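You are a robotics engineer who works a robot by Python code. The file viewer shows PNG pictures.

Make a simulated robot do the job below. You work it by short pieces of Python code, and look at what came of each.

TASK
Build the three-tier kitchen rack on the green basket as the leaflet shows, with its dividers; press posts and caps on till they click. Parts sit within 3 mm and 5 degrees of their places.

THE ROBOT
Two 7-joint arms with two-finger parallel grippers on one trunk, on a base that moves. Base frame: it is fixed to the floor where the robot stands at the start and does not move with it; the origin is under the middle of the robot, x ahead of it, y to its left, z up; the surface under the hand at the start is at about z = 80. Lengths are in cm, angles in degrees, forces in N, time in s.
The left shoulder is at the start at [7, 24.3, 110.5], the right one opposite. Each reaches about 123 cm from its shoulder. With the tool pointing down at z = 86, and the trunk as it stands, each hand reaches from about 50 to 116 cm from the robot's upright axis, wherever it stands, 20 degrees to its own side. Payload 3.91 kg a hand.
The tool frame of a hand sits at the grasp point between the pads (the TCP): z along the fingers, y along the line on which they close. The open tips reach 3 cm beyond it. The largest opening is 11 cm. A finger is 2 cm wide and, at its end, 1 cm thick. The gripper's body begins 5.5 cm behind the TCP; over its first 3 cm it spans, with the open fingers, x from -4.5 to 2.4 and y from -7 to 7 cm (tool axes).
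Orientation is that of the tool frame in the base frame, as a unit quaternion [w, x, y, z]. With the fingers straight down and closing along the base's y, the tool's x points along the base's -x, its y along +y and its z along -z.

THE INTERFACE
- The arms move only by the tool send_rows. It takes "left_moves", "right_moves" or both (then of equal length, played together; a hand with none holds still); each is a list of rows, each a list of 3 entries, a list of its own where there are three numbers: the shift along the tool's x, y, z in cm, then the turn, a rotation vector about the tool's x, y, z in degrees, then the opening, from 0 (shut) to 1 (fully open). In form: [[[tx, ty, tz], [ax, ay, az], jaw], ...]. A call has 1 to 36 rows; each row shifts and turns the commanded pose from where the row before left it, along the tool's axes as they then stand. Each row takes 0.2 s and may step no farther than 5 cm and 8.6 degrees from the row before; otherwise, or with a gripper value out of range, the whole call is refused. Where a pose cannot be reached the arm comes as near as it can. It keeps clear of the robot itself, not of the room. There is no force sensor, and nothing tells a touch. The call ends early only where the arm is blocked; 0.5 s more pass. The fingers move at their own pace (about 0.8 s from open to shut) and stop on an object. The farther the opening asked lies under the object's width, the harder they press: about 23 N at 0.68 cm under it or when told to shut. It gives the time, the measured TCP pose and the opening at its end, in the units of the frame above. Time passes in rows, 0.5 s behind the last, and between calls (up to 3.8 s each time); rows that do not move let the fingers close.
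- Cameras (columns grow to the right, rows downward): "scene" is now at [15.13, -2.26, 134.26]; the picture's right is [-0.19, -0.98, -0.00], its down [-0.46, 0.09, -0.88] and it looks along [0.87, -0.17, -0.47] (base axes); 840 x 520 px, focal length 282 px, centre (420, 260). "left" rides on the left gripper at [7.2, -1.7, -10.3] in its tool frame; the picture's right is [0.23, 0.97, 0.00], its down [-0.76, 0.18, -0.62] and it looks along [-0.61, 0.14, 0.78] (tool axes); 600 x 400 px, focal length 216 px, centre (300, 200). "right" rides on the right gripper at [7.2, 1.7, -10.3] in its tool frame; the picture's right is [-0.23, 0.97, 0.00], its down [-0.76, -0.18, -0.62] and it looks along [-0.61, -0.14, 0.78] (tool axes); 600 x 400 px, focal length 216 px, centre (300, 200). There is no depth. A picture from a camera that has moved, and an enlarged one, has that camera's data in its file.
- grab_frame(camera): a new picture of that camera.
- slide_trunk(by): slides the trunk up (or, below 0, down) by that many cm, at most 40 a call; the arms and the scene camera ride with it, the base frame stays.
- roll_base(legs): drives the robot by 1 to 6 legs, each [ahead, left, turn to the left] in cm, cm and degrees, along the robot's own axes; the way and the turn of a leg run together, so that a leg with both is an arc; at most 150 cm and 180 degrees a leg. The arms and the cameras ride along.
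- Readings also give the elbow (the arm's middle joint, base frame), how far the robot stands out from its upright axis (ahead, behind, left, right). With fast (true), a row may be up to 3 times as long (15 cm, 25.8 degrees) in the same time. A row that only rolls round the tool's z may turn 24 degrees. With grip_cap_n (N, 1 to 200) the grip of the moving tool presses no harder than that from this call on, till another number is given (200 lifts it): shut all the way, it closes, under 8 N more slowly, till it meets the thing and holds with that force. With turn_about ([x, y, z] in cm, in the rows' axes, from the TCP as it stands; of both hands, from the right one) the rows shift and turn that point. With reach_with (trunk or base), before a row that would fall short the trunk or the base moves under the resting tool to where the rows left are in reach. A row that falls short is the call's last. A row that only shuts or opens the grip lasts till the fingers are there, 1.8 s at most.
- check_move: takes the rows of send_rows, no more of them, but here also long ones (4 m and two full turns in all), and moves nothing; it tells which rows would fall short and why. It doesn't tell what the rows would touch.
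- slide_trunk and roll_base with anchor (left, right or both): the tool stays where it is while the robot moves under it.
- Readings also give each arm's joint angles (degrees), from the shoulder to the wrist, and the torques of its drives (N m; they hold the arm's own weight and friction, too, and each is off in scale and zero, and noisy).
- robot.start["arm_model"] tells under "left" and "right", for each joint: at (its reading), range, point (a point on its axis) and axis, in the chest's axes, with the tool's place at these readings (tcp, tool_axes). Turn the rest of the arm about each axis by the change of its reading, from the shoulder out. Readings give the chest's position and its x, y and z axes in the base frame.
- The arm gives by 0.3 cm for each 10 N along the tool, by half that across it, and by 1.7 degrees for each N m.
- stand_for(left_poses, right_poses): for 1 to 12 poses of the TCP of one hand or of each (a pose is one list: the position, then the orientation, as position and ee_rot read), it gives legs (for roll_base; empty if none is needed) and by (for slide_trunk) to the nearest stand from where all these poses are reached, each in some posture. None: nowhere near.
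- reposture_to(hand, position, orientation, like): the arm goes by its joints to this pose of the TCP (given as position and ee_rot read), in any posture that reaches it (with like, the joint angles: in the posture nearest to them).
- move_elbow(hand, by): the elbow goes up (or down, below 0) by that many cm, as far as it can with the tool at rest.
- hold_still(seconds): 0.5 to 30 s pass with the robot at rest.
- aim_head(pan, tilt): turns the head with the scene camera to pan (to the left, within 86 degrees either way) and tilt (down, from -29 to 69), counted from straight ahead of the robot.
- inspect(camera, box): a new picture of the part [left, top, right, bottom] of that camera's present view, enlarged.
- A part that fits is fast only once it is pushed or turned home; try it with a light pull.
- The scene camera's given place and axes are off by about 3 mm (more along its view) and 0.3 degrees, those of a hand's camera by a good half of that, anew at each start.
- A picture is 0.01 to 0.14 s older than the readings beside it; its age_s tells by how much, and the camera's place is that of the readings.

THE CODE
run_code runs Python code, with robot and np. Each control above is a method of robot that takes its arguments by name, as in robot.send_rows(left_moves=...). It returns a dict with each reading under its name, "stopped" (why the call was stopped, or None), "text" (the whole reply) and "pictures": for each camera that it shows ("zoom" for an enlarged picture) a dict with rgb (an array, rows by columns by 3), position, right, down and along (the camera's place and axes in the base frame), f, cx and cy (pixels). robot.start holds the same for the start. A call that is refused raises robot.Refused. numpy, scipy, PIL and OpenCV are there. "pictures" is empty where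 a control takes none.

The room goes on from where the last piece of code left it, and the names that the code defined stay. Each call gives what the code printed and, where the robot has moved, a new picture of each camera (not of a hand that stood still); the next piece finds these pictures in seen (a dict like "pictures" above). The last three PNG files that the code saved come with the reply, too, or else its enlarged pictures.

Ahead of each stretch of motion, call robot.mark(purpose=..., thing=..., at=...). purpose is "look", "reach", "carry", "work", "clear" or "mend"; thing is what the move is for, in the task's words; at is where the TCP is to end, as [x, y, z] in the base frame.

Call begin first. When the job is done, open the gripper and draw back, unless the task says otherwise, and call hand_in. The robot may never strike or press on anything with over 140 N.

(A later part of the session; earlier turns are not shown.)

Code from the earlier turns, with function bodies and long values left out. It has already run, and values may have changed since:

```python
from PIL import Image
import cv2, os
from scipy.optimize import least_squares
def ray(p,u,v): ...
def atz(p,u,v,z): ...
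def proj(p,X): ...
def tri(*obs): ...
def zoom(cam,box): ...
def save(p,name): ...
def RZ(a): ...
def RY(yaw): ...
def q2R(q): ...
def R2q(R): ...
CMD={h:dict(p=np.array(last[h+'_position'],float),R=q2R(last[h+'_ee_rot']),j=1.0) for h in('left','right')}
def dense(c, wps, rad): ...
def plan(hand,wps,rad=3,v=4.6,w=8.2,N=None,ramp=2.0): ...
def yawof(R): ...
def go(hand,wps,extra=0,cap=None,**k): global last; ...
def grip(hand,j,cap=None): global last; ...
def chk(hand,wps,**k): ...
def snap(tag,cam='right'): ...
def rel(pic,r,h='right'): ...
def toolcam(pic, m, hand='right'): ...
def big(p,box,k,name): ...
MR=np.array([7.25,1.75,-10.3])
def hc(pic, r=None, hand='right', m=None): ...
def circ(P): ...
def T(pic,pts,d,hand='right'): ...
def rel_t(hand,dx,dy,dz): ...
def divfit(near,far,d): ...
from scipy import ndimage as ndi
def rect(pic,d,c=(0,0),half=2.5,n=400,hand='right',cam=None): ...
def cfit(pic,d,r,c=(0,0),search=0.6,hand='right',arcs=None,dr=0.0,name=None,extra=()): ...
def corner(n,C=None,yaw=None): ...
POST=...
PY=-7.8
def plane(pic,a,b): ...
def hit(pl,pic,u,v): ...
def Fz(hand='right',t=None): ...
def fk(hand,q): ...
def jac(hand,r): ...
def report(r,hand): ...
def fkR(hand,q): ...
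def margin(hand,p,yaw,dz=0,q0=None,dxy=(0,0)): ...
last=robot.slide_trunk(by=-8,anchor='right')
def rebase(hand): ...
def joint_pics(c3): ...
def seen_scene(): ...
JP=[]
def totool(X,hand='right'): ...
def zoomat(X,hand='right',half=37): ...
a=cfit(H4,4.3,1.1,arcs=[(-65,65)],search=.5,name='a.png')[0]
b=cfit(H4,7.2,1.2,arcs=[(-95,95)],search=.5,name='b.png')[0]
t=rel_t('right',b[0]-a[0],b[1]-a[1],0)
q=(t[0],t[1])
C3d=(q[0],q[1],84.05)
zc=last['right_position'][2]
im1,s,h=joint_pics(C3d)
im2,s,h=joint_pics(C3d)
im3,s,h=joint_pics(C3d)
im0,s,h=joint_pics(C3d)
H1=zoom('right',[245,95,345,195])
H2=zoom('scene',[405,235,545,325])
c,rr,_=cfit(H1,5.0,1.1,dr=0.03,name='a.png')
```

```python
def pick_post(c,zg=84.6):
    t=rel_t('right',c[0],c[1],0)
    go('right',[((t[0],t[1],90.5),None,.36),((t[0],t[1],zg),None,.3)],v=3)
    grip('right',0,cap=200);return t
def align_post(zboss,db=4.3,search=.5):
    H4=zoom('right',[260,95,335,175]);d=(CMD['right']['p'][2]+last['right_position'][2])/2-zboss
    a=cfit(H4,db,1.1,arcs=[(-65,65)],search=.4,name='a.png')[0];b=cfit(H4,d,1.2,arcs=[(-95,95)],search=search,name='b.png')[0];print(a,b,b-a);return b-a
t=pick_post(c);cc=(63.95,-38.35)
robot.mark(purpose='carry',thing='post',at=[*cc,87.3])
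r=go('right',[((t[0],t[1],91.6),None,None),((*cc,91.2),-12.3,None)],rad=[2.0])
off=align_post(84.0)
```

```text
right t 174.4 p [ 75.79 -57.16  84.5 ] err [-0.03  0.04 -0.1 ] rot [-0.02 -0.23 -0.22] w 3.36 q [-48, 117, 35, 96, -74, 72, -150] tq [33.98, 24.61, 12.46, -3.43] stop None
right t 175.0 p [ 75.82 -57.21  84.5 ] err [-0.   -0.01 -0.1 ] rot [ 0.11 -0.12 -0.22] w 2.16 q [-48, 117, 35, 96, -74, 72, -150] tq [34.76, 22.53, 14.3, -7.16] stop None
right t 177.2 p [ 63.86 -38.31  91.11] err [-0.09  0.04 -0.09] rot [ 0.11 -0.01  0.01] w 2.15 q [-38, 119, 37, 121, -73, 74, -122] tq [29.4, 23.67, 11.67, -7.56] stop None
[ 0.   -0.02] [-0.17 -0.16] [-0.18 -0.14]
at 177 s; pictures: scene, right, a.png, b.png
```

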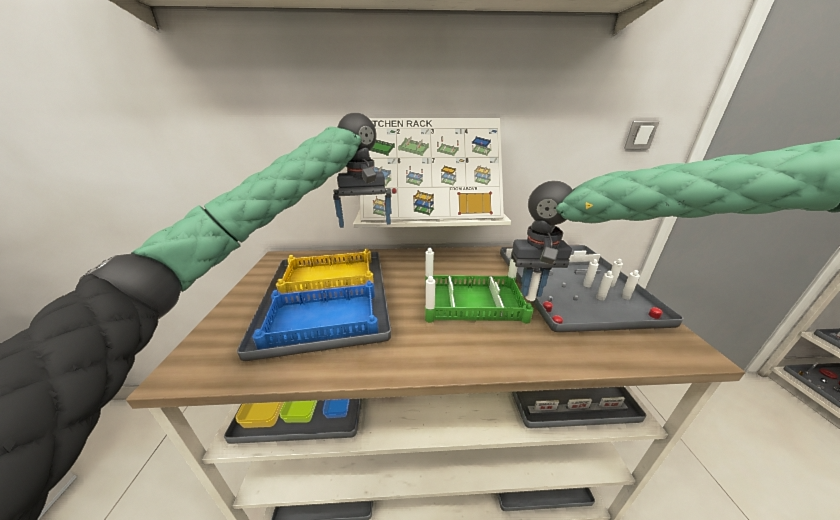

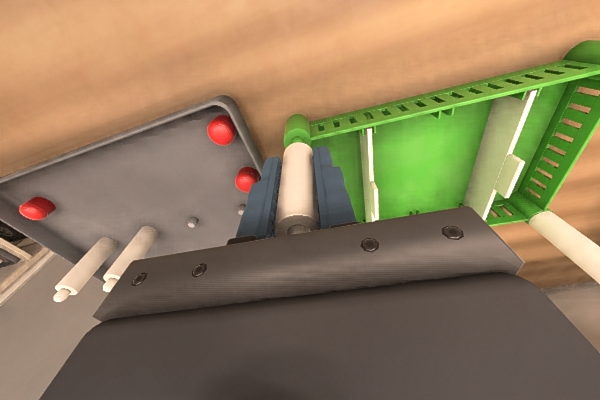

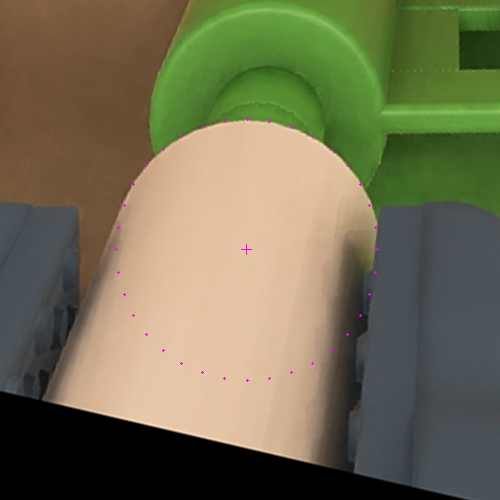

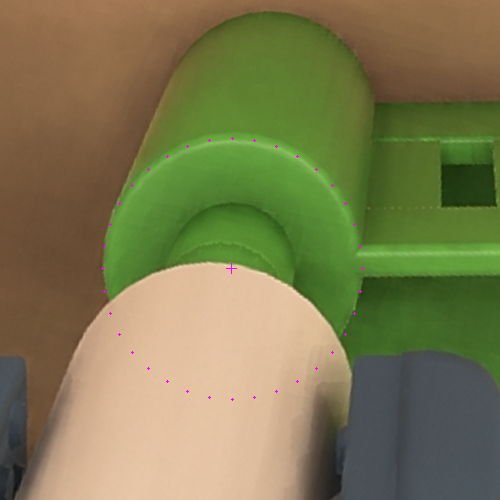

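```python
t=rel_t('right',off[0],off[1],0);q=(t[0],t[1]);C3d=(q[0],q[1],84.05)
t0=last['right_joint torques'][0]+1
r=go('right',[((*q,90.3),None,None),((*q,88.4),None,None)],v=0.8,rad=0);print(Fz())
robot.mark(purpose='work',thing='post',at=[*q,87.2])
r=go('right',[((*q,84.6),None,None)],v=0.6,rad=0,extra=1);print(Fz())
im1,s,h=joint_pics(C3d);zc=last['right_position'][2]
r=go('right',[((*q,zc),None,None)],v=0.8,rad=0);print(Fz())
r=go('right',[((*q,zc+0.3),None,None)],v=0.4,rad=0,cap=3);print(Fz())
im2,s,h=joint_pics(C3d)
save(np.hstack([im1,im2]),'a.png');save(zoom('scene',[490,255,570,325]),'c.png')
```

```text
right t 178.6 p [ 64.12 -38.41  88.39] err [ 0.03  0.11 -0.01] rot [0.13 0.1  0.01] w 2.15 q [-40, 119, 36, 121, -75, 72, -121] tq [31.34, 23.47, 13.38, -3.58] stop None
-1.6
right t 180.7 p [ 63.97 -38.36  87.2 ] err [-0.12  0.16  2.6 ] rot [-0.14 -0.22  0.13] w 2.16 q [-42, 120, 36, 120, -76, 71, -121] tq [-9.25, 17.14, -14.84, 4.45] stop None
69.6
right t 182.5 p [ 63.92 -38.4   87.22] err [-0.17  0.12  0.02] rot [-0.14 -0.22  0.13] w 2.16 q [-41, 119, 36, 121, -76, 71, -121] tq [31.02, 22.63, 12.08, -3.82] stop None
-1.1
right t 183.4 p [ 64.16 -38.37  87.41] err [ 0.07  0.15 -0.09] rot [-0.24 -0.09  0.13] w 2.19 q [-41, 119, 36, 121, -76, 71, -121] tq [31.76, 22.94, 11.63, -4.73] stop None
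-2.4
at 183 s; pictures: scene, right, a.png, c.png
```

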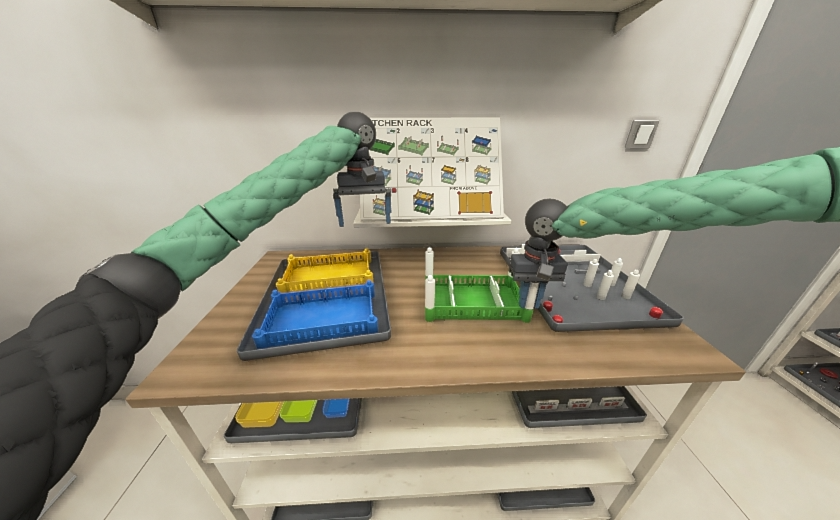

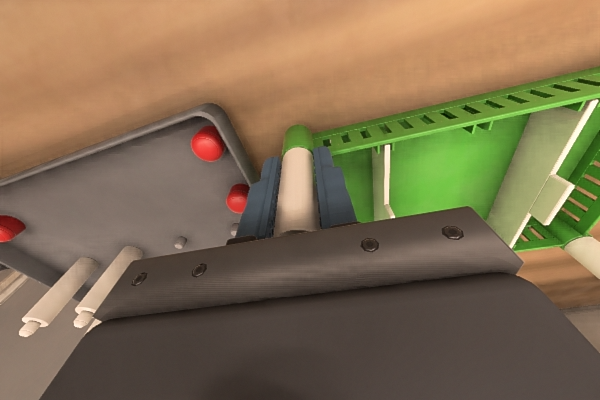

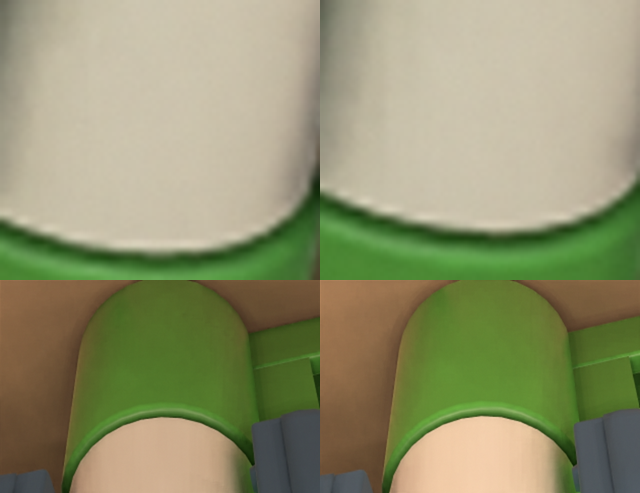

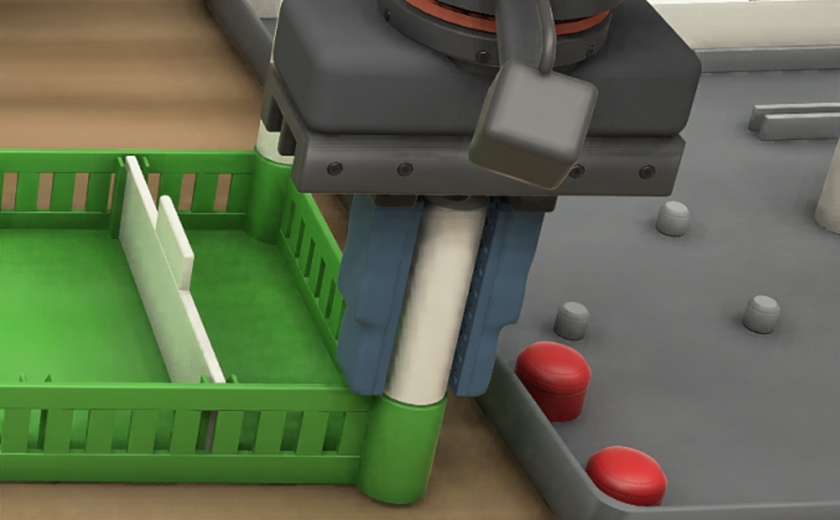

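```python
N3=zoom('scene',[410,235,550,330])
r=go('right',[((*q,zc+0.55),None,None)],v=0.4,rad=0);print(Fz())
im3,s,h=joint_pics(C3d);N4=zoom('scene',[410,235,550,330])
save(np.hstack([im1,im2,im3]),'a.png');save(N4,'b.png');save((np.abs(N3['rgb'].astype(int)-N4['rgb']).clip(0,80)*3).astype(np.uint8),'c.png')
```

```text
right t 184.0 p [ 64.17 -38.5   87.54] err [ 0.08  0.02 -0.21] rot [-0.22  0.14  0.13] w 2.19 q [-40, 119, 36, 121, -76, 72, -121] tq [31.59, 23.03, 12.19, -4.54] stop None
-2.1
at 184 s; pictures: scene, a.png, b.png, c.png
```

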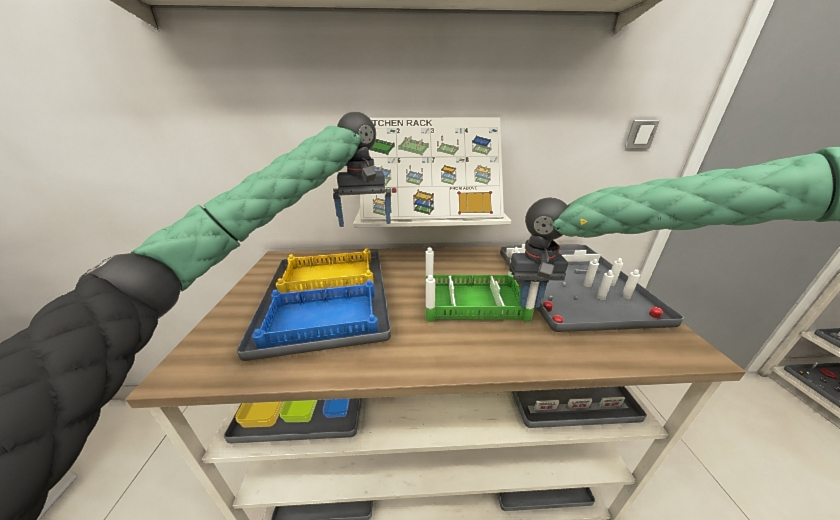

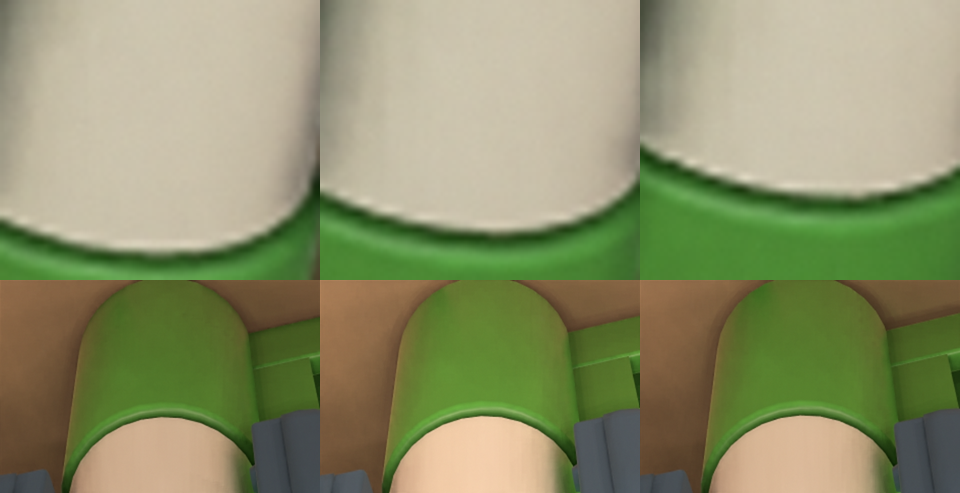

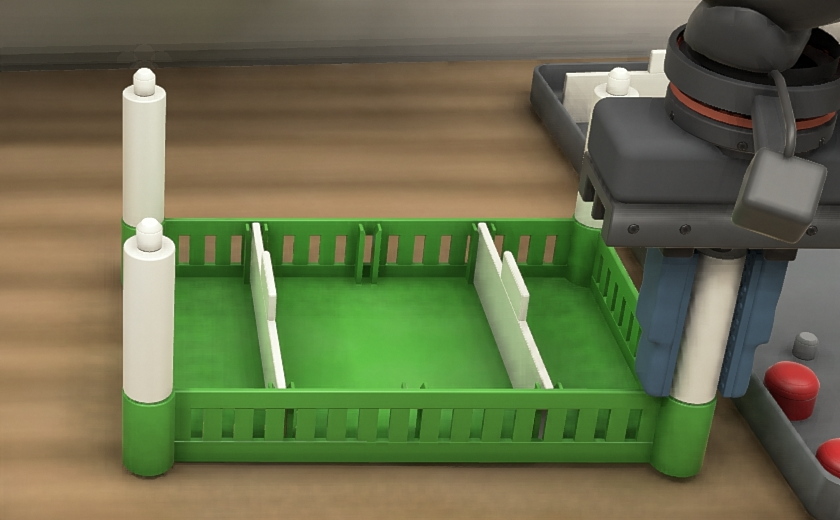

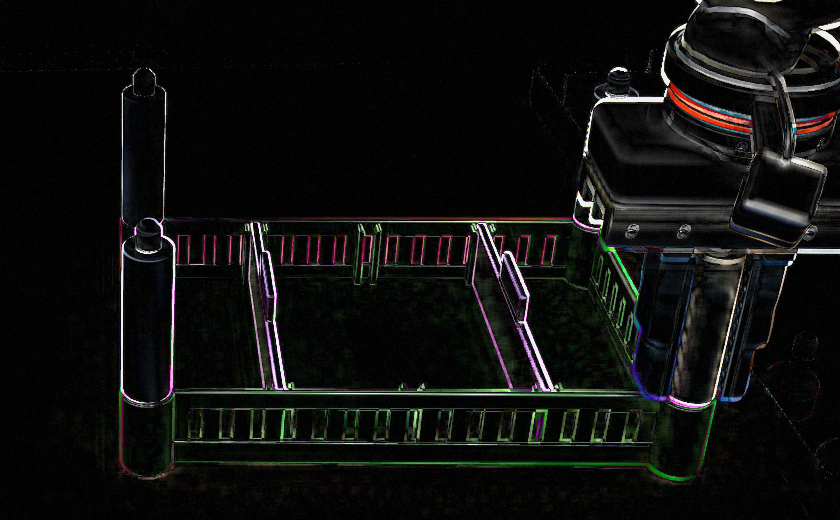

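```python
import glob
fs=sorted(glob.glob('*.png'));print(len(fs),fs[-12:],os.listdir('.')[:5])
im=Image.open([f for f in fs if 'zoom' in f][-1]);print(im.info)
def force(q,tq,tq0):
    t,P,A=fk('right',q);Jm=np.cross(A,t-P)/100
    return np.linalg.lstsq(Jm[:4],np.array(tq)-np.array(tq0),rcond=None)[0],Jm[:4,2]
print('post1 58',force([-63,146,55,94,-68,70,-118],[5.53,11.33,-9.4,3.51],[50,7.2,11.8,-6.5]))
print('post2 72',force([-57,142,53,115,-72,67,-102],[-2.33,14.39,-13.5,4.4],[42,9.4,11.2,-5.4]))
print('post3 51',force([-51,129,40,99,-69,69,-134],[4.24,16.21,-7.98,2.86],[40.3,18.3,11.7,-5.8]))
print('post4',force([-42,120,36,120,-76,71,-121],[-9.25,17.14,-14.84,4.45],[31.2,23,12.3,-4.2]))
```

```text
3 ['a.png', 'b.png', 'c.png'] ['now.json', '.link', '.new', 'a.png', '.mark']
Traceback (most recent call last):
  File "code83", line 4, in <module>
    im=Image.open([f for f in fs if 'zoom' in f][-1]);print(im.info)
                  ~~~~~~~~~~~~~~~~~~~~~~~~~~~~~~^^^^
IndexError: list index out of range
at 184 s; pictures: none, as the robot has not moved
```

```python
def force(q,tq,tq0):
    t,P,A=fk('right',q);Jm=np.cross(A,t-P)/100
    return np.linalg.lstsq(Jm[:4],np.array(tq)-np.array(tq0),rcond=None)[0],Jm[:4,2]
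print('post1 58',force([-63,146,55,94,-68,70,-118],[5.53,11.33,-9.4,3.51],[50,7.2,11.8,-6.5]))
print('post2 72',force([-57,142,53,115,-72,67,-102],[-2.33,14.39,-13.5,4.4],[42,9.4,11.2,-5.4]))
print('post3 51',force([-51,129,40,99,-69,69,-134],[4.24,16.21,-7.98,2.86],[40.3,18.3,11.7,-5.8]))
print('post4',force([-42,120,36,120,-76,71,-121],[-9.25,17.14,-14.84,4.45],[31.2,23,12.3,-4.2]))
save(h,'a.png');save(JP[5][1],'b.png')
save(np.hstack([rect(h,3.3,(0.2,0),1.6,500),rect(JP[5][1],3.3,(0.2,0),1.6,500)]),'c.png')
```

```text
post1 58 (array([  6.71,   7.17, -57.3 ]), array([ 0.76, -0.03,  0.47, -0.2 ]))
post2 72 (array([  5.85,   8.94, -70.22]), array([ 0.62, -0.05,  0.44, -0.16]))
post3 51 (array([  9.68,   5.99, -51.57]), array([ 0.72,  0.11,  0.47, -0.19]))
post4 (array([  8.68,   7.53, -71.66]), array([ 0.57,  0.1 ,  0.45, -0.14]))
at 184 s; pictures: a.png, b.png, c.png
```

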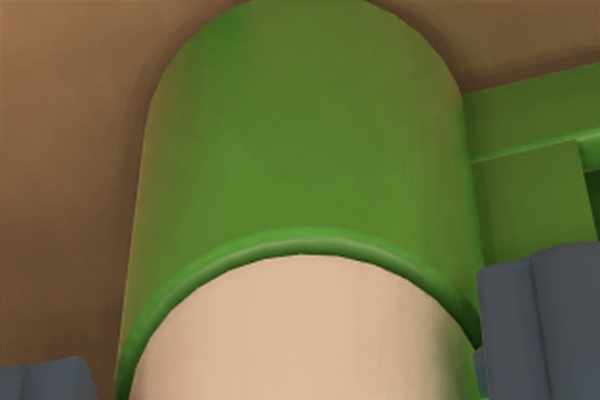

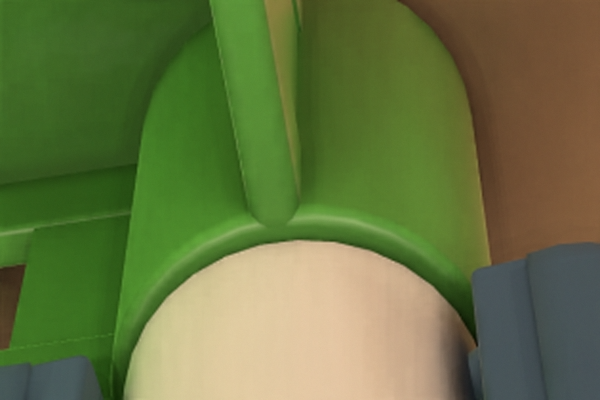

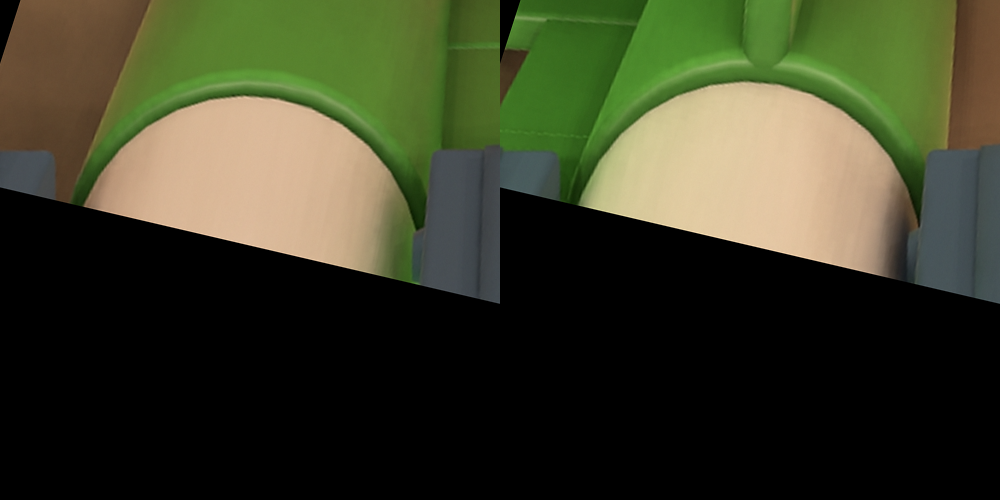

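```python
NRc=np.array(q)
r=go('right',[((*q,zc+0.05),None,None)],v=0.4,rad=0)
robot.mark(purpose='clear',thing='post',at=[*q,97])
r=grip('right',0.32)
q=(78.76,-41.5)
robot.mark(purpose='reach',thing='post',at=[*q,87.4])
r=go('right',[((*NRc,97.2),None,.36),((*q,97.0),None,.38),((*q,96.0),None,.38)],rad=[1.0,1.0])
H1=zoom('right',[245,95,345,195])
c,rr,_=cfit(H1,4.65,1.1,dr=0.03,name='a.png');print(c,rr)
```

```text
right t 184.8 p [ 64.17 -38.55  87.26] err [ 0.08 -0.03  0.01] rot [-0.04 -0.34  0.13] w 2.19 q [-41, 119, 35, 121, -76, 71, -121] tq [28.29, 23.65, 10.57, -2.72] stop None
right t 185.5 p [ 64.2  -38.55  87.26] err [ 0.11 -0.03  0.01] rot [ 0.09 -0.24  0.13] w 3.58 q [-41, 119, 35, 121, -76, 71, -121] tq [29.8, 24.08, 10.83, -5.35] stop None
right t 187.6 p [ 78.62 -41.69  96.01] err [-0.14 -0.19  0.01] rot [ 0.22 -0.14  0.13] w 4.08 q [-45, 129, 42, 98, -65, 76, -135] tq [38.64, 20.38, 12.74, -7.06] stop None
[-0.03  0.12] 1.11
at 188 s; pictures: scene, right, a.png
```

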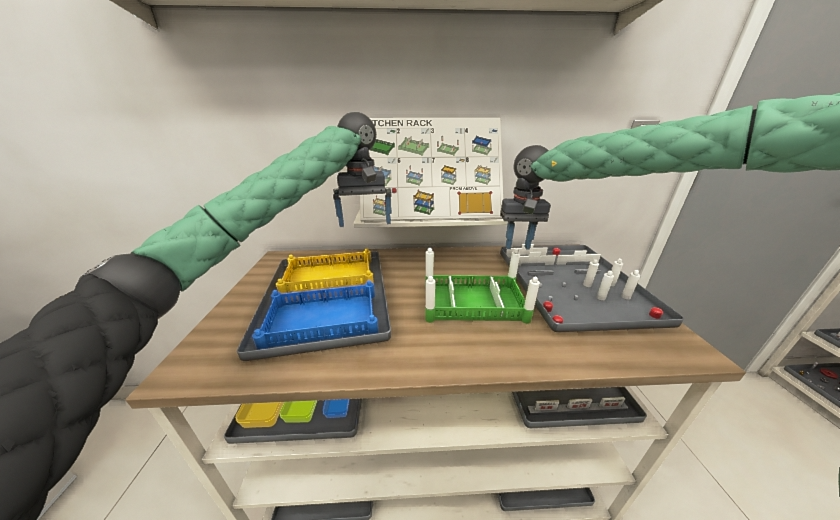

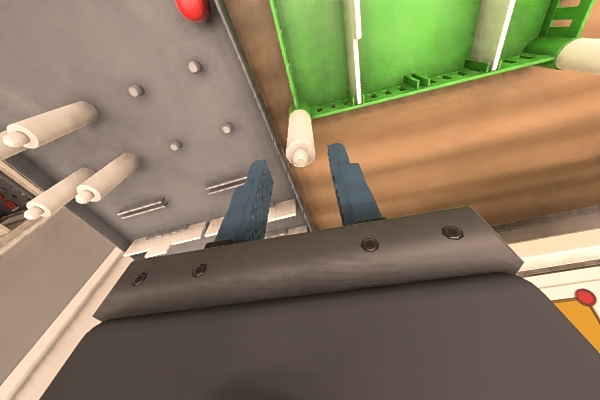

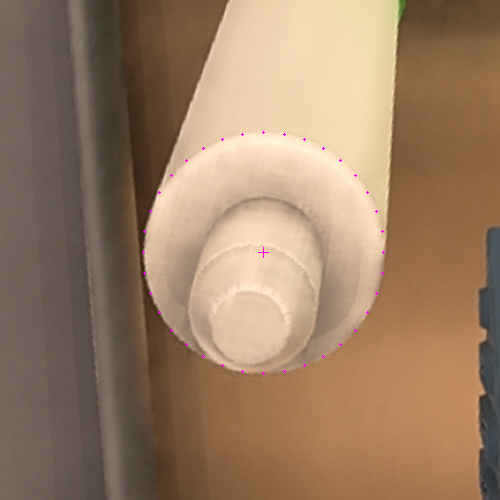

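```python
t=rel_t('right',c[0],c[1]-0.05,0);q=(t[0],t[1]);C3d=(q[0],q[1],84.05)
r=go('right',[((*q,92),None,.28),((*q,87.6),None,.25)],v=3)
r=grip('right',0,cap=3)
im1,s,h=joint_pics(C3d)
robot.mark(purpose='work',thing='post',at=[*q,87.95])
r=go('right',[((*q,87.98),None,None)],v=0.4,rad=0)
im2,s,h=joint_pics(C3d)
save(np.hstack([im1,im2]),'a.png')
```

```text
right t 189.0 p [ 78.88 -41.31  87.66] err [0.08 0.12 0.06] rot [ 0.13  0.1  -0.33] w 2.93 q [-50, 129, 40, 100, -69, 70, -133] tq [40.95, 19.19, 11.68, -5.16] stop None
right t 191.2 p [ 78.87 -41.32  87.68] err [0.07 0.11 0.08] rot [-0.11  0.01 -0.22] w 2.19 q [-50, 129, 40, 100, -69, 70, -133] tq [41.58, 18.49, 12.13, -5.8] stop None
right t 192.1 p [ 78.81 -41.38  87.91] err [ 0.01  0.05 -0.07] rot [-0.11  0.01 -0.22] w 2.19 q [-50, 129, 40, 100, -69, 70, -133] tq [40.44, 18.44, 11.62, -6.77] stop None
at 192 s; pictures: scene, right, a.png
```

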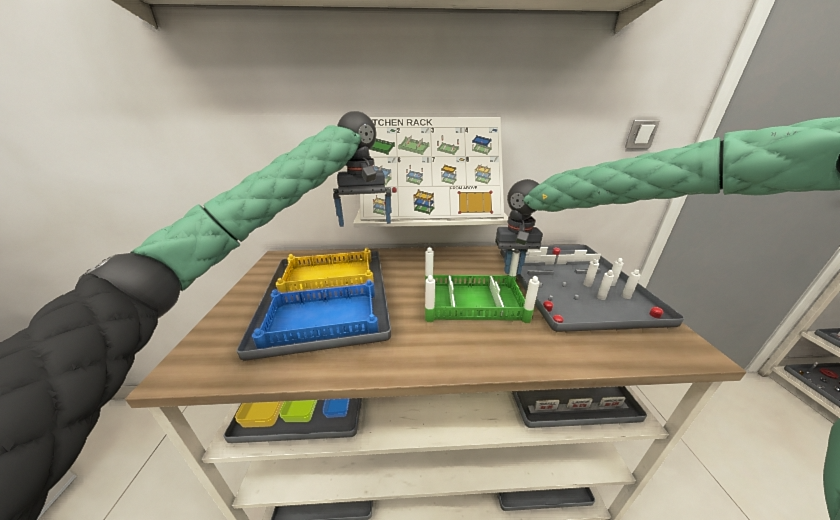

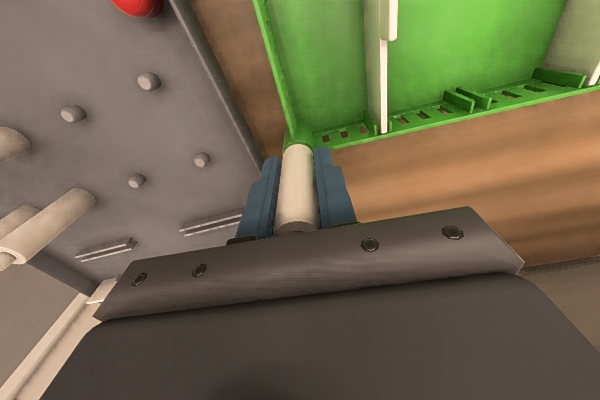

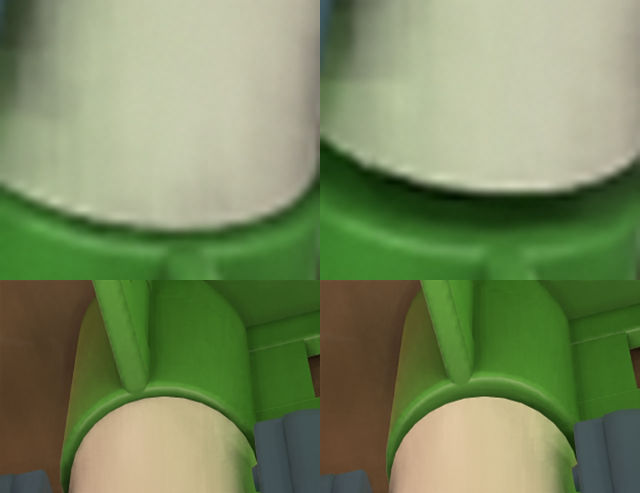

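```python
robot.mark(purpose='mend',thing='post',at=[*q,87.2])
r=go('right',[((*q,93.5),None,None)],v=2.5,rad=0,cap=200)
off=align_post(84.0,db=3.7)
```

```text
right t 193.5 p [ 78.72 -41.45  93.3 ] err [-0.08 -0.02 -0.2 ] rot [-0.11  0.01 -0.22] w 2.15 q [-46, 129, 40, 99, -66, 74, -134] tq [39.94, 18.46, 11.49, -6.36] stop None
[ 0.14 -0.01] [0.1  0.04] [-0.04  0.05]
at 194 s; pictures: scene, right, a.png, b.png
```

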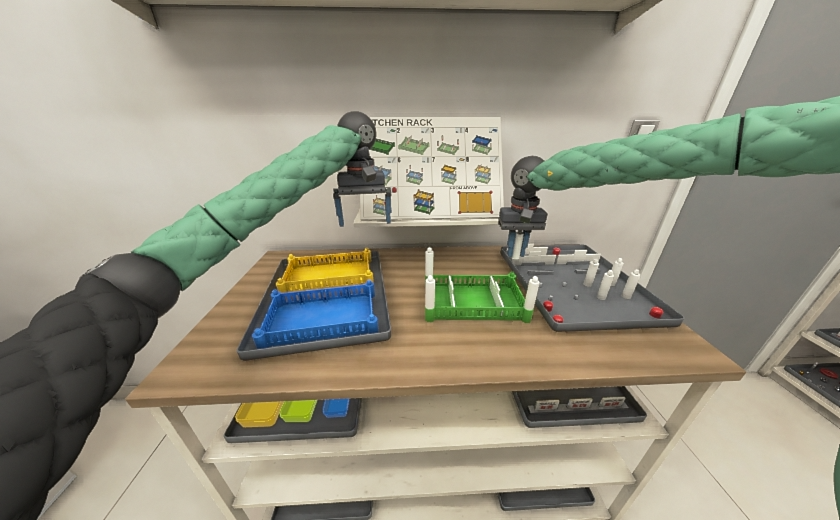

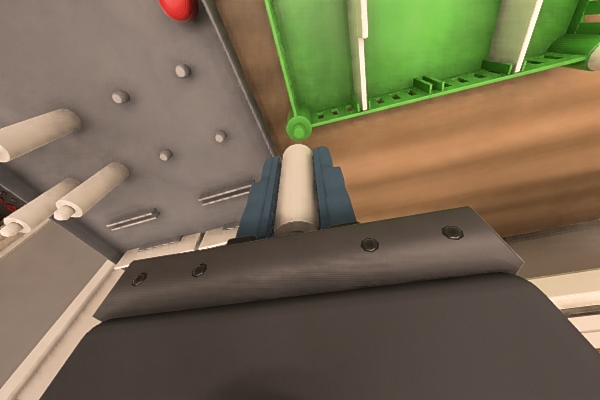

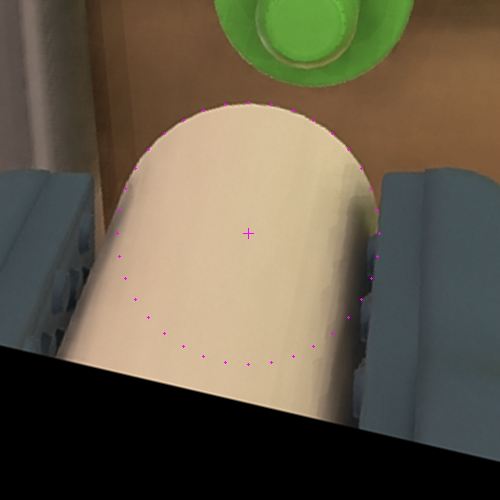

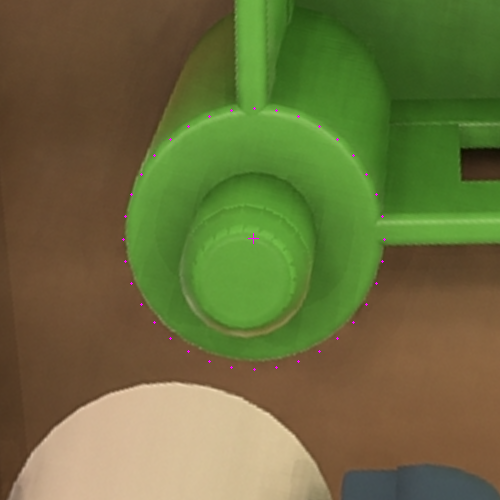

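```python
def press_test(q,zseat,zpalm,lag,zb,pull=0.38,name='a.png',pre=None):
    global t0
    C3d=(q[0],q[1],zb)
    go('right',(pre or [])+[((*q,zseat+0.15),None,None)],v=0.9,rad=0);t0=last['right_joint torques'][0]
    im0,s,h=joint_pics(C3d)
    robot.mark(purpose='work',thing='post',at=[*q,zpalm])
    go('right',[((*q,zpalm-lag),None,None)],v=0.6,rad=0,extra=1);print('F',Fz())
    if last['stopped']: return
    im1,s,h=joint_pics(C3d);zc=last['right_position'][2]
    go('right',[((*q,zc),None,None)],v=0.8,rad=0)
    go('right',[((*q,zc+pull),None,None)],v=0.4,rad=0,cap=3)
    im2,s,h=joint_pics(C3d);save(np.hstack([im0,im1,im2]),name);return zc
r=go('right',[((*q,90.3),None,None)],v=2.5,rad=0)
zc=press_test(q,87.65,87.15,2.72,84.05)
```

```text
right t 194.6 p [ 78.74 -41.46  90.3 ] err [-0.06 -0.03  0.  ] rot [-0.13 -0.1  -0.22] w 2.15 q [-49, 129, 40, 99, -68, 72, -134] tq [39.85, 19.11, 13.36, -6.47] stop None
right t 196.1 p [ 78.81 -41.29  87.65] err [ 0.01  0.14 -0.15] rot [-0.13 -0.1  -0.22] w 2.15 q [-50, 129, 40, 100, -69, 70, -133] tq [39.94, 18.69, 12.36, -6.73] stop None
right t 198.0 p [ 78.84 -41.44  87.22] err [ 0.04 -0.01  2.79] rot [-0.04 -0.34 -0.1 ] w 2.15 q [-51, 130, 39, 99, -68, 69, -134] tq [-6.56, 15.78, -11.29, 4.11] stop None
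F 64.7
right t 199.7 p [ 78.91 -41.34  87.23] err [0.11 0.09 0.01] rot [-0.11  0.01 -0.1 ] w 2.15 q [-51, 129, 40, 100, -69, 70, -133] tq [40.97, 16.99, 12.75, -4.54] stop None
right t 200.5 p [ 78.85 -41.47  87.42] err [ 0.05 -0.04 -0.18] rot [ 0.   0.  -0.1] w 2.16 q [-51, 129, 40, 100, -69, 70, -133] tq [40.18, 17.39, 12.68, -7.32] stop None
at 200 s; pictures: scene, right, a.png
```

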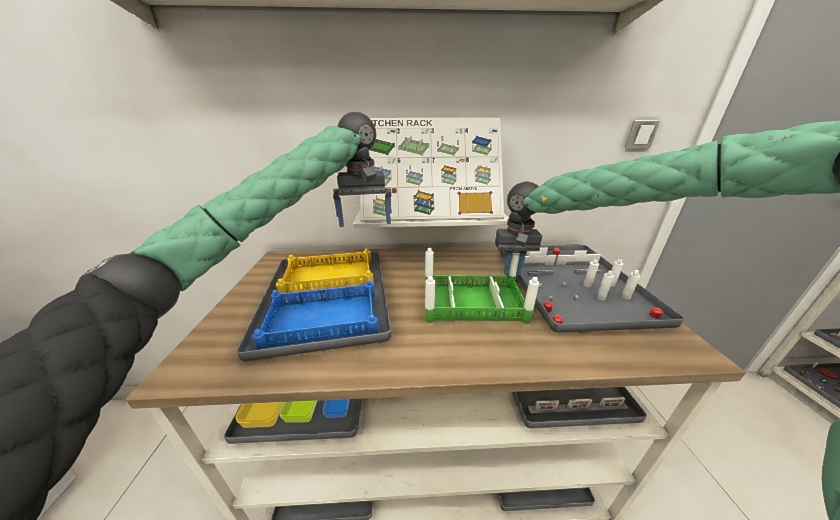

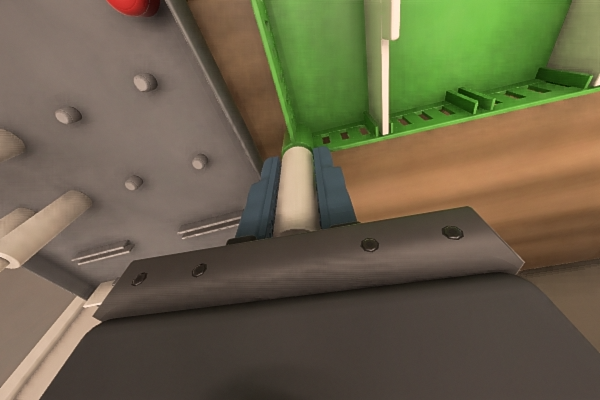

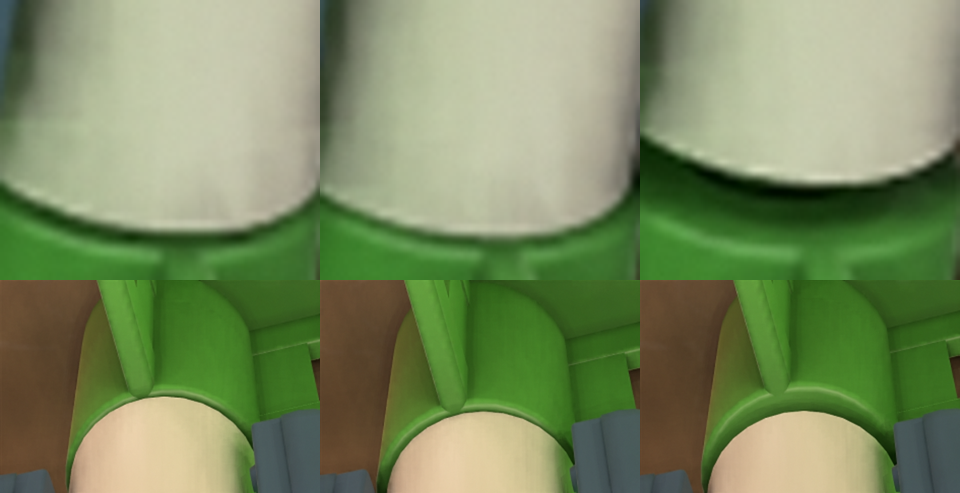

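```python
def ring(pic,d,show=None):
    # offset of the boss from the post (tool x,y), from the bright rim of the boss
    c0=cfit(pic,d,1.1,c=(0.1,0),arcs=[(-60,60)],search=.3)[0]
    cam=toolcam(pic,MR);th=np.radians(np.r_[-64:-11:2,12:65:2]);rs=np.arange(0.9,1.5,0.004)
    P=np.stack([c0[0]+rs[None]*np.cos(th)[:,None],c0[1]+rs[None]*np.sin(th)[:,None],np.full((len(th),len(rs)),d)],-1)
    uv=proj(cam,P).astype(np.float32)-.5;im=cv2.remap(pic['rgb'],uv[...,0],uv[...,1],cv2.INTER_CUBIC).astype(float)
    g=ndi.gaussian_filter1d(im,2,axis=1);e=np.gradient(g[...,2],axis=1).argmin(1)
    re=rs[e];rh=[]
    for i,k in enumerate(e):
        s=g[i,k+6:k+70].sum(1);s=s-np.linspace(s[5:10].mean(),s[-5:].mean(),len(s))*0.5;rh.append(rs[k+6+3+s[3:].argmax()])
    w=np.array(rh)-re
    if show is not None: show.append(cv2.resize(im.astype(np.uint8),(450,330)))
    return c0,np.round(w[::4],2)
sh=[]
P4=dict(JP[5][1]);P4['rgb']=cv2.resize(im3[280:],(600,400),interpolation=cv2.INTER_CUBIC)
print(ring(P4,3.2,sh));print(ring(JP[5][1],3.2,sh));print(ring(JP[0][1],3.2,sh))
save(np.hstack(sh),'a.png')
```

```text
(array([ 0.14, -0.01]), array([0.11, 0.12, 0.17, 0.26, 0.08, 0.08, 0.08, 0.1 , 0.1 , 0.1 , 0.09, 0.09, 0.13, 0.28]))
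(array([ 0.23, -0.01]), array([0.28, 0.11, 0.16, 0.1 , 0.1 , 0.11, 0.12, 0.14, 0.14, 0.14, 0.14, 0.13, 0.15, 0.25]))
(array([ 0.23, -0.01]), array([0.28, 0.14, 0.19, 0.13, 0.15, 0.16, 0.18, 0.19, 0.18, 0.17, 0.16, 0.14, 0.15, 0.19]))
at 200 s; pictures: a.png
```

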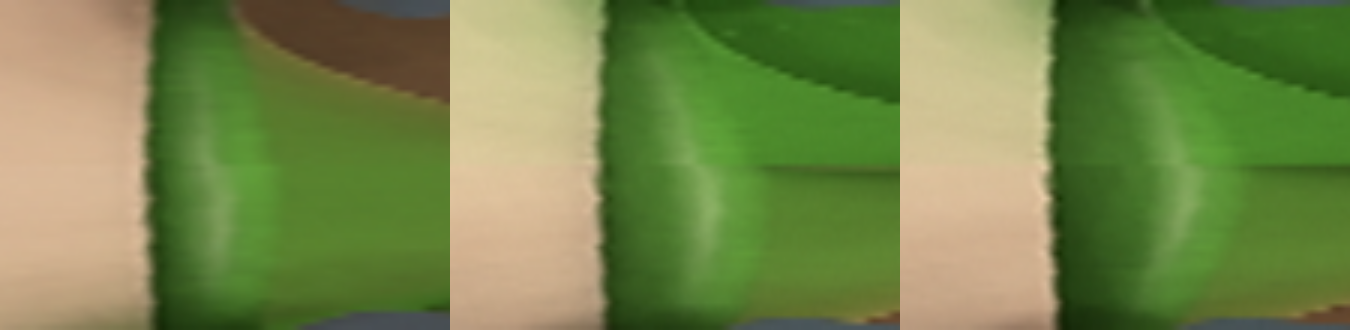

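```python
def ring(pic,d,show=None,rp=1.1):
    c0=cfit(pic,d,rp,c=(0.1,0),arcs=[(-60,60)],search=.35)[0]
    cam=toolcam(pic,MR);deg=np.r_[-44:-13:2,14:53:2];th=np.radians(deg);rs=np.arange(rp-0.2,rp+0.4,0.004)
    P=np.stack([c0[0]+rs[None]*np.cos(th)[:,None],c0[1]+rs[None]*np.sin(th)[:,None],np.full((len(th),len(rs)),d)],-1)
    uv=proj(cam,P).astype(np.float32)-.5;im=cv2.remap(pic['rgb'],uv[...,0],uv[...,1],cv2.INTER_CUBIC).astype(float)
    g=ndi.gaussian_filter(im,(0.8,1.5,0));e=np.gradient(g[...,2],axis=1).argmin(1);w=[]
    for i,k in enumerate(e):
        s=g[i,k+7:k+55,2]+g[i,k+7:k+55,0];s=s-ndi.gaussian_filter1d(s,10,mode='nearest');s[:1]=-99;w.append((7+s.argmax())*0.004)
    w=np.array(w)-0.09;A=np.c_[np.cos(th),np.sin(th)]
    x=least_squares(lambda x:A@x-w,[0,0],loss='soft_l1',f_scale=0.008).x
    if show is not None: show.append(cv2.resize(im.astype(np.uint8),(400,300)))
    return x,round(float(np.median(np.abs(A@x-w))),3)
with np.printoptions(precision=3): print(ring(P4,3.2),ring(JP[5][1],3.2),ring(JP[1][1],3.2),ring(JP[8][1],3.2))
robot.mark(purpose='mend',thing='post',at=[*q,87.2])
r=go('right',[((*q,89.9),None,None)],v=1.3,rad=0,cap=200)
t=rel_t('right',-0.04,-0.04,0);q=(t[0],t[1])
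r=go('right',[((*q,87.15),None,None)],v=0.8,rad=0);print(Fz())
im0,s,h=joint_pics(C3d);sh=[]
with np.printoptions(precision=3): print(ring(h,3.2,sh))
save(h,'a.png');save(sh[0],'b.png')
```

```text
(array([-0.008,  0.018]), 0.004) (array([0.037, 0.035]), 0.006) (array([0.022, 0.052]), 0.005) (array([0.037, 0.026]), 0.006)
right t 201.5 p [ 78.91 -41.36  89.96] err [0.11 0.07 0.06] rot [ 0.01  0.11 -0.22] w 2.15 q [-49, 129, 40, 99, -68, 72, -134] tq [39.19, 19.07, 11.92, -6.18] stop None
right t 202.9 p [ 79.04 -41.36  87.18] err [0.21 0.12 0.03] rot [-0.1   0.13 -0.22] w 2.15 q [-51, 129, 40, 100, -69, 70, -133] tq [36.9, 16.23, 8.83, -5.06] stop None
4.2
(array([ 0.009, -0.021]), 0.006)
at 203 s; pictures: scene, right, a.png, b.png
```

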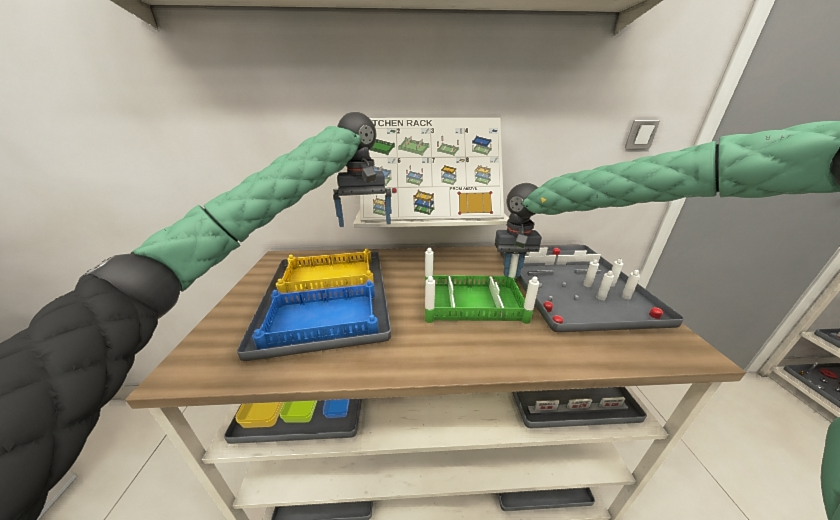

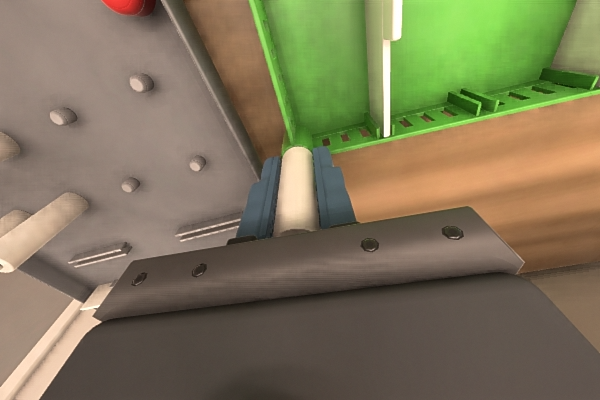

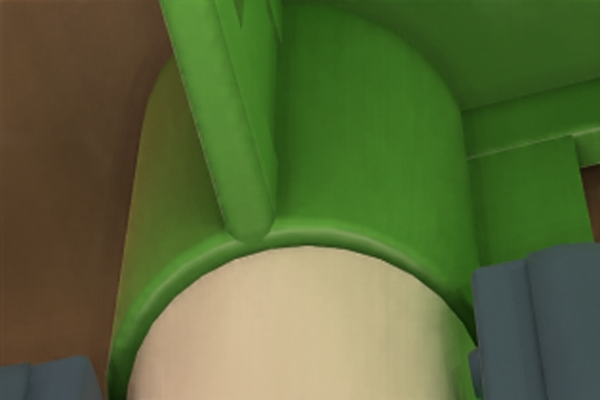

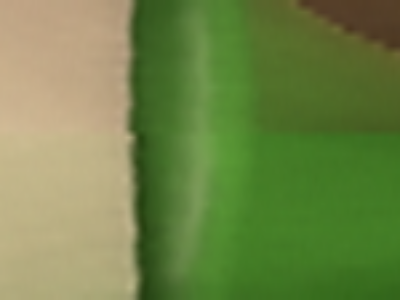

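```python
REF=np.array([-0.008,0.018])
def roff(d=3.2):
    h=zoom('right',[275,125,320,160]);x,e=ring(h,d)
    with np.printoptions(precision=3): print('boss-post',x-REF,e)
    return x-REF,h
r=go('right',[(rel_t('right',0.0,-0.07,-0.03),None,None)],v=0.4,rad=0)
x,h=roff();save(h,'a.png')
```

```text
right t 203.6 p [ 78.89 -41.52  87.16] err [ 0.07  0.03 -0.02] rot [ 0.01  0.11 -0.22] w 2.15 q [-51, 129, 40, 99, -69, 69, -134] tq [39.16, 17.95, 11.15, -5.13] stop None
boss-post [0.02  0.041] 0.006
at 204 s; pictures: scene, a.png
```

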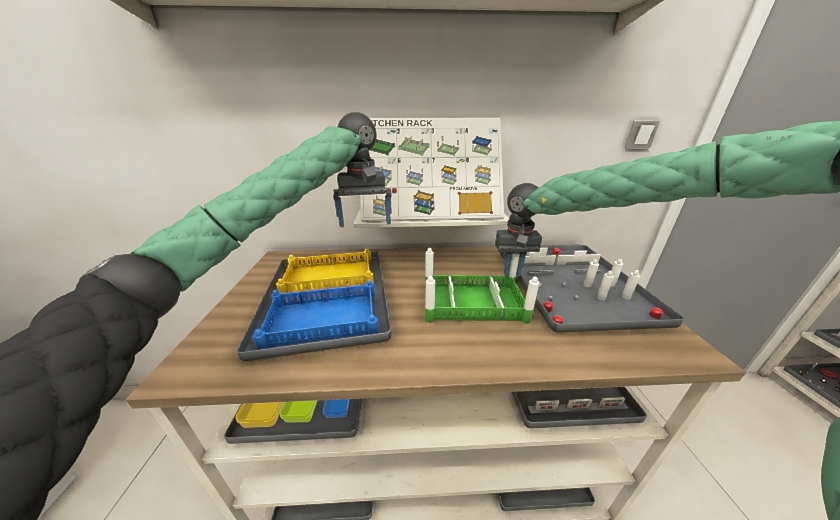

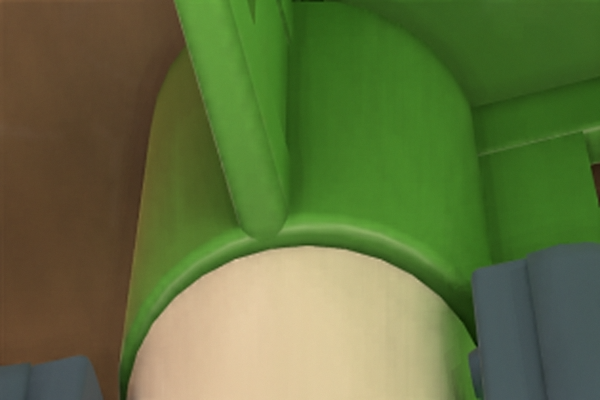

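```python
t=rel_t('right',0.02,0.04,0);q=(t[0],t[1]);t0=40
r=go('right',[((*q,86.8),None,None)],v=0.4,rad=0);print(Fz());x,h=roff()
r=go('right',[((*q,85.9),None,None)],v=0.5,rad=0);print(Fz());x,h=roff();save(h,'a.png')
```

```text
right t 204.5 p [ 78.85 -41.52  87.15] err [ 0.04 -0.02  0.35] rot [-0.02 -0.23 -0.33] w 2.15 q [-51, 129, 40, 100, -69, 69, -133] tq [30.88, 19.33, 7.62, -3.48] stop None
12.7
boss-post [-0.031  0.019] 0.004
right t 205.5 p [ 78.85 -41.52  87.15] err [ 0.04 -0.02  1.25] rot [-0.02 -0.23 -0.33] w 2.15 q [-51, 129, 40, 99, -69, 69, -133] tq [19.71, 17.41, -0.25, 0.67] stop None
28.2
boss-post [-0.031  0.017] 0.005
at 205 s; pictures: scene, a.png
```

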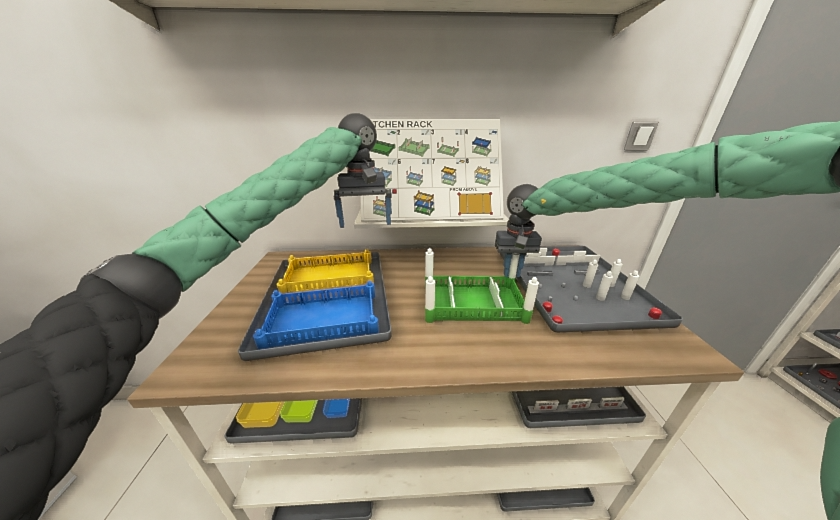

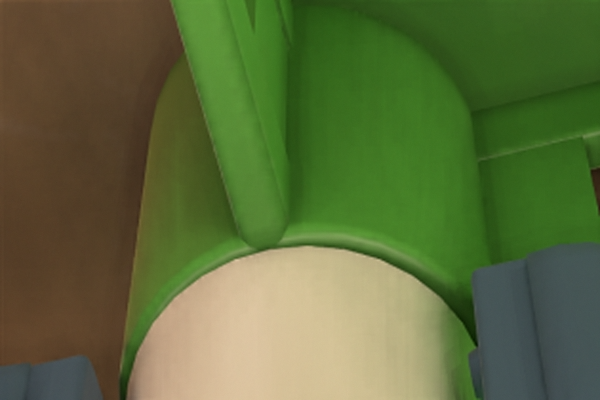

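```python
for k in range(2):
    r=go('right',[(rel_t('right',-0.15,0.06,0),None,None)],v=0.2,rad=0);print(Fz());x,h=roff()
    if np.linalg.norm(x)<0.015 or x[0]>0: break
save(h,'a.png')
```

```text
right t 206.5 p [ 78.89 -41.39  87.32] err [-0.07  0.09  1.42] rot [-0.01 -0.11 -0.1 ] w 2.15 q [-51, 129, 40, 99, -69, 69, -134] tq [17.65, 17.32, 0.59, -1.25] stop None
31.1
boss-post [-0.031  0.017] 0.006
right t 207.2 p [ 79.06 -41.4   87.24] err [-0.06  0.05  1.34] rot [-0.01 -0.11 -0.1 ] w 2.15 q [-51, 130, 40, 99, -69, 69, -134] tq [20.16, 17.2, 1.08, -2.35] stop None
27.5
boss-post [-0.029  0.016] 0.006
at 207 s; pictures: scene, a.png
```

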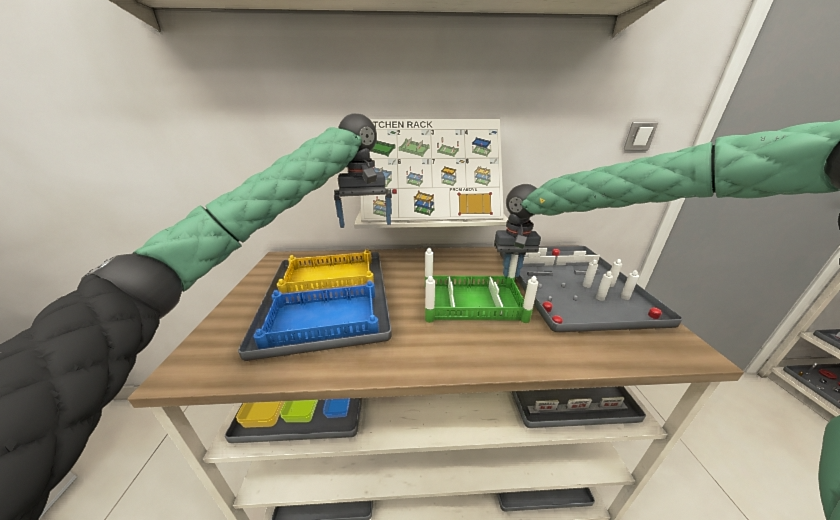

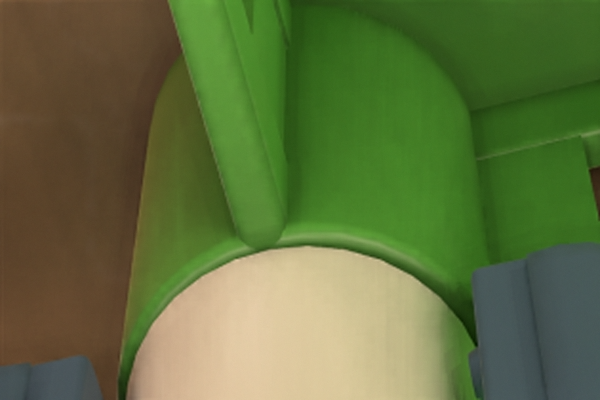

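```python
q=tuple(CMD['right']['p'][:2]);zc=87.2
r=go('right',[((*q,zc),None,None)],v=0.8,rad=0);x,h=roff();im1,s,h=joint_pics(C3d)
r=go('right',[((*q,zc+0.35),None,None)],v=0.4,rad=0,cap=3)
im2,s,h=joint_pics(C3d);save(np.hstack([im1,im2]),'a.png')
```

```text
right t 208.2 p [ 79.2  -41.41  87.18] err [ 0.08  0.04 -0.02] rot [ 0.11 -0.01 -0.1 ] w 2.15 q [-51, 129, 40, 99, -68, 69, -134] tq [39.13, 16.72, 9.21, -6.0] stop None
boss-post [0.03  0.023] 0.006
right t 209.0 p [ 79.29 -41.48  87.49] err [ 0.17 -0.03 -0.06] rot [ 0.23 -0.02 -0.1 ] w 2.17 q [-50, 129, 40, 99, -68, 69, -134] tq [40.72, 18.07, 12.65, -5.3] stop None
at 209 s; pictures: scene, right, a.png
```

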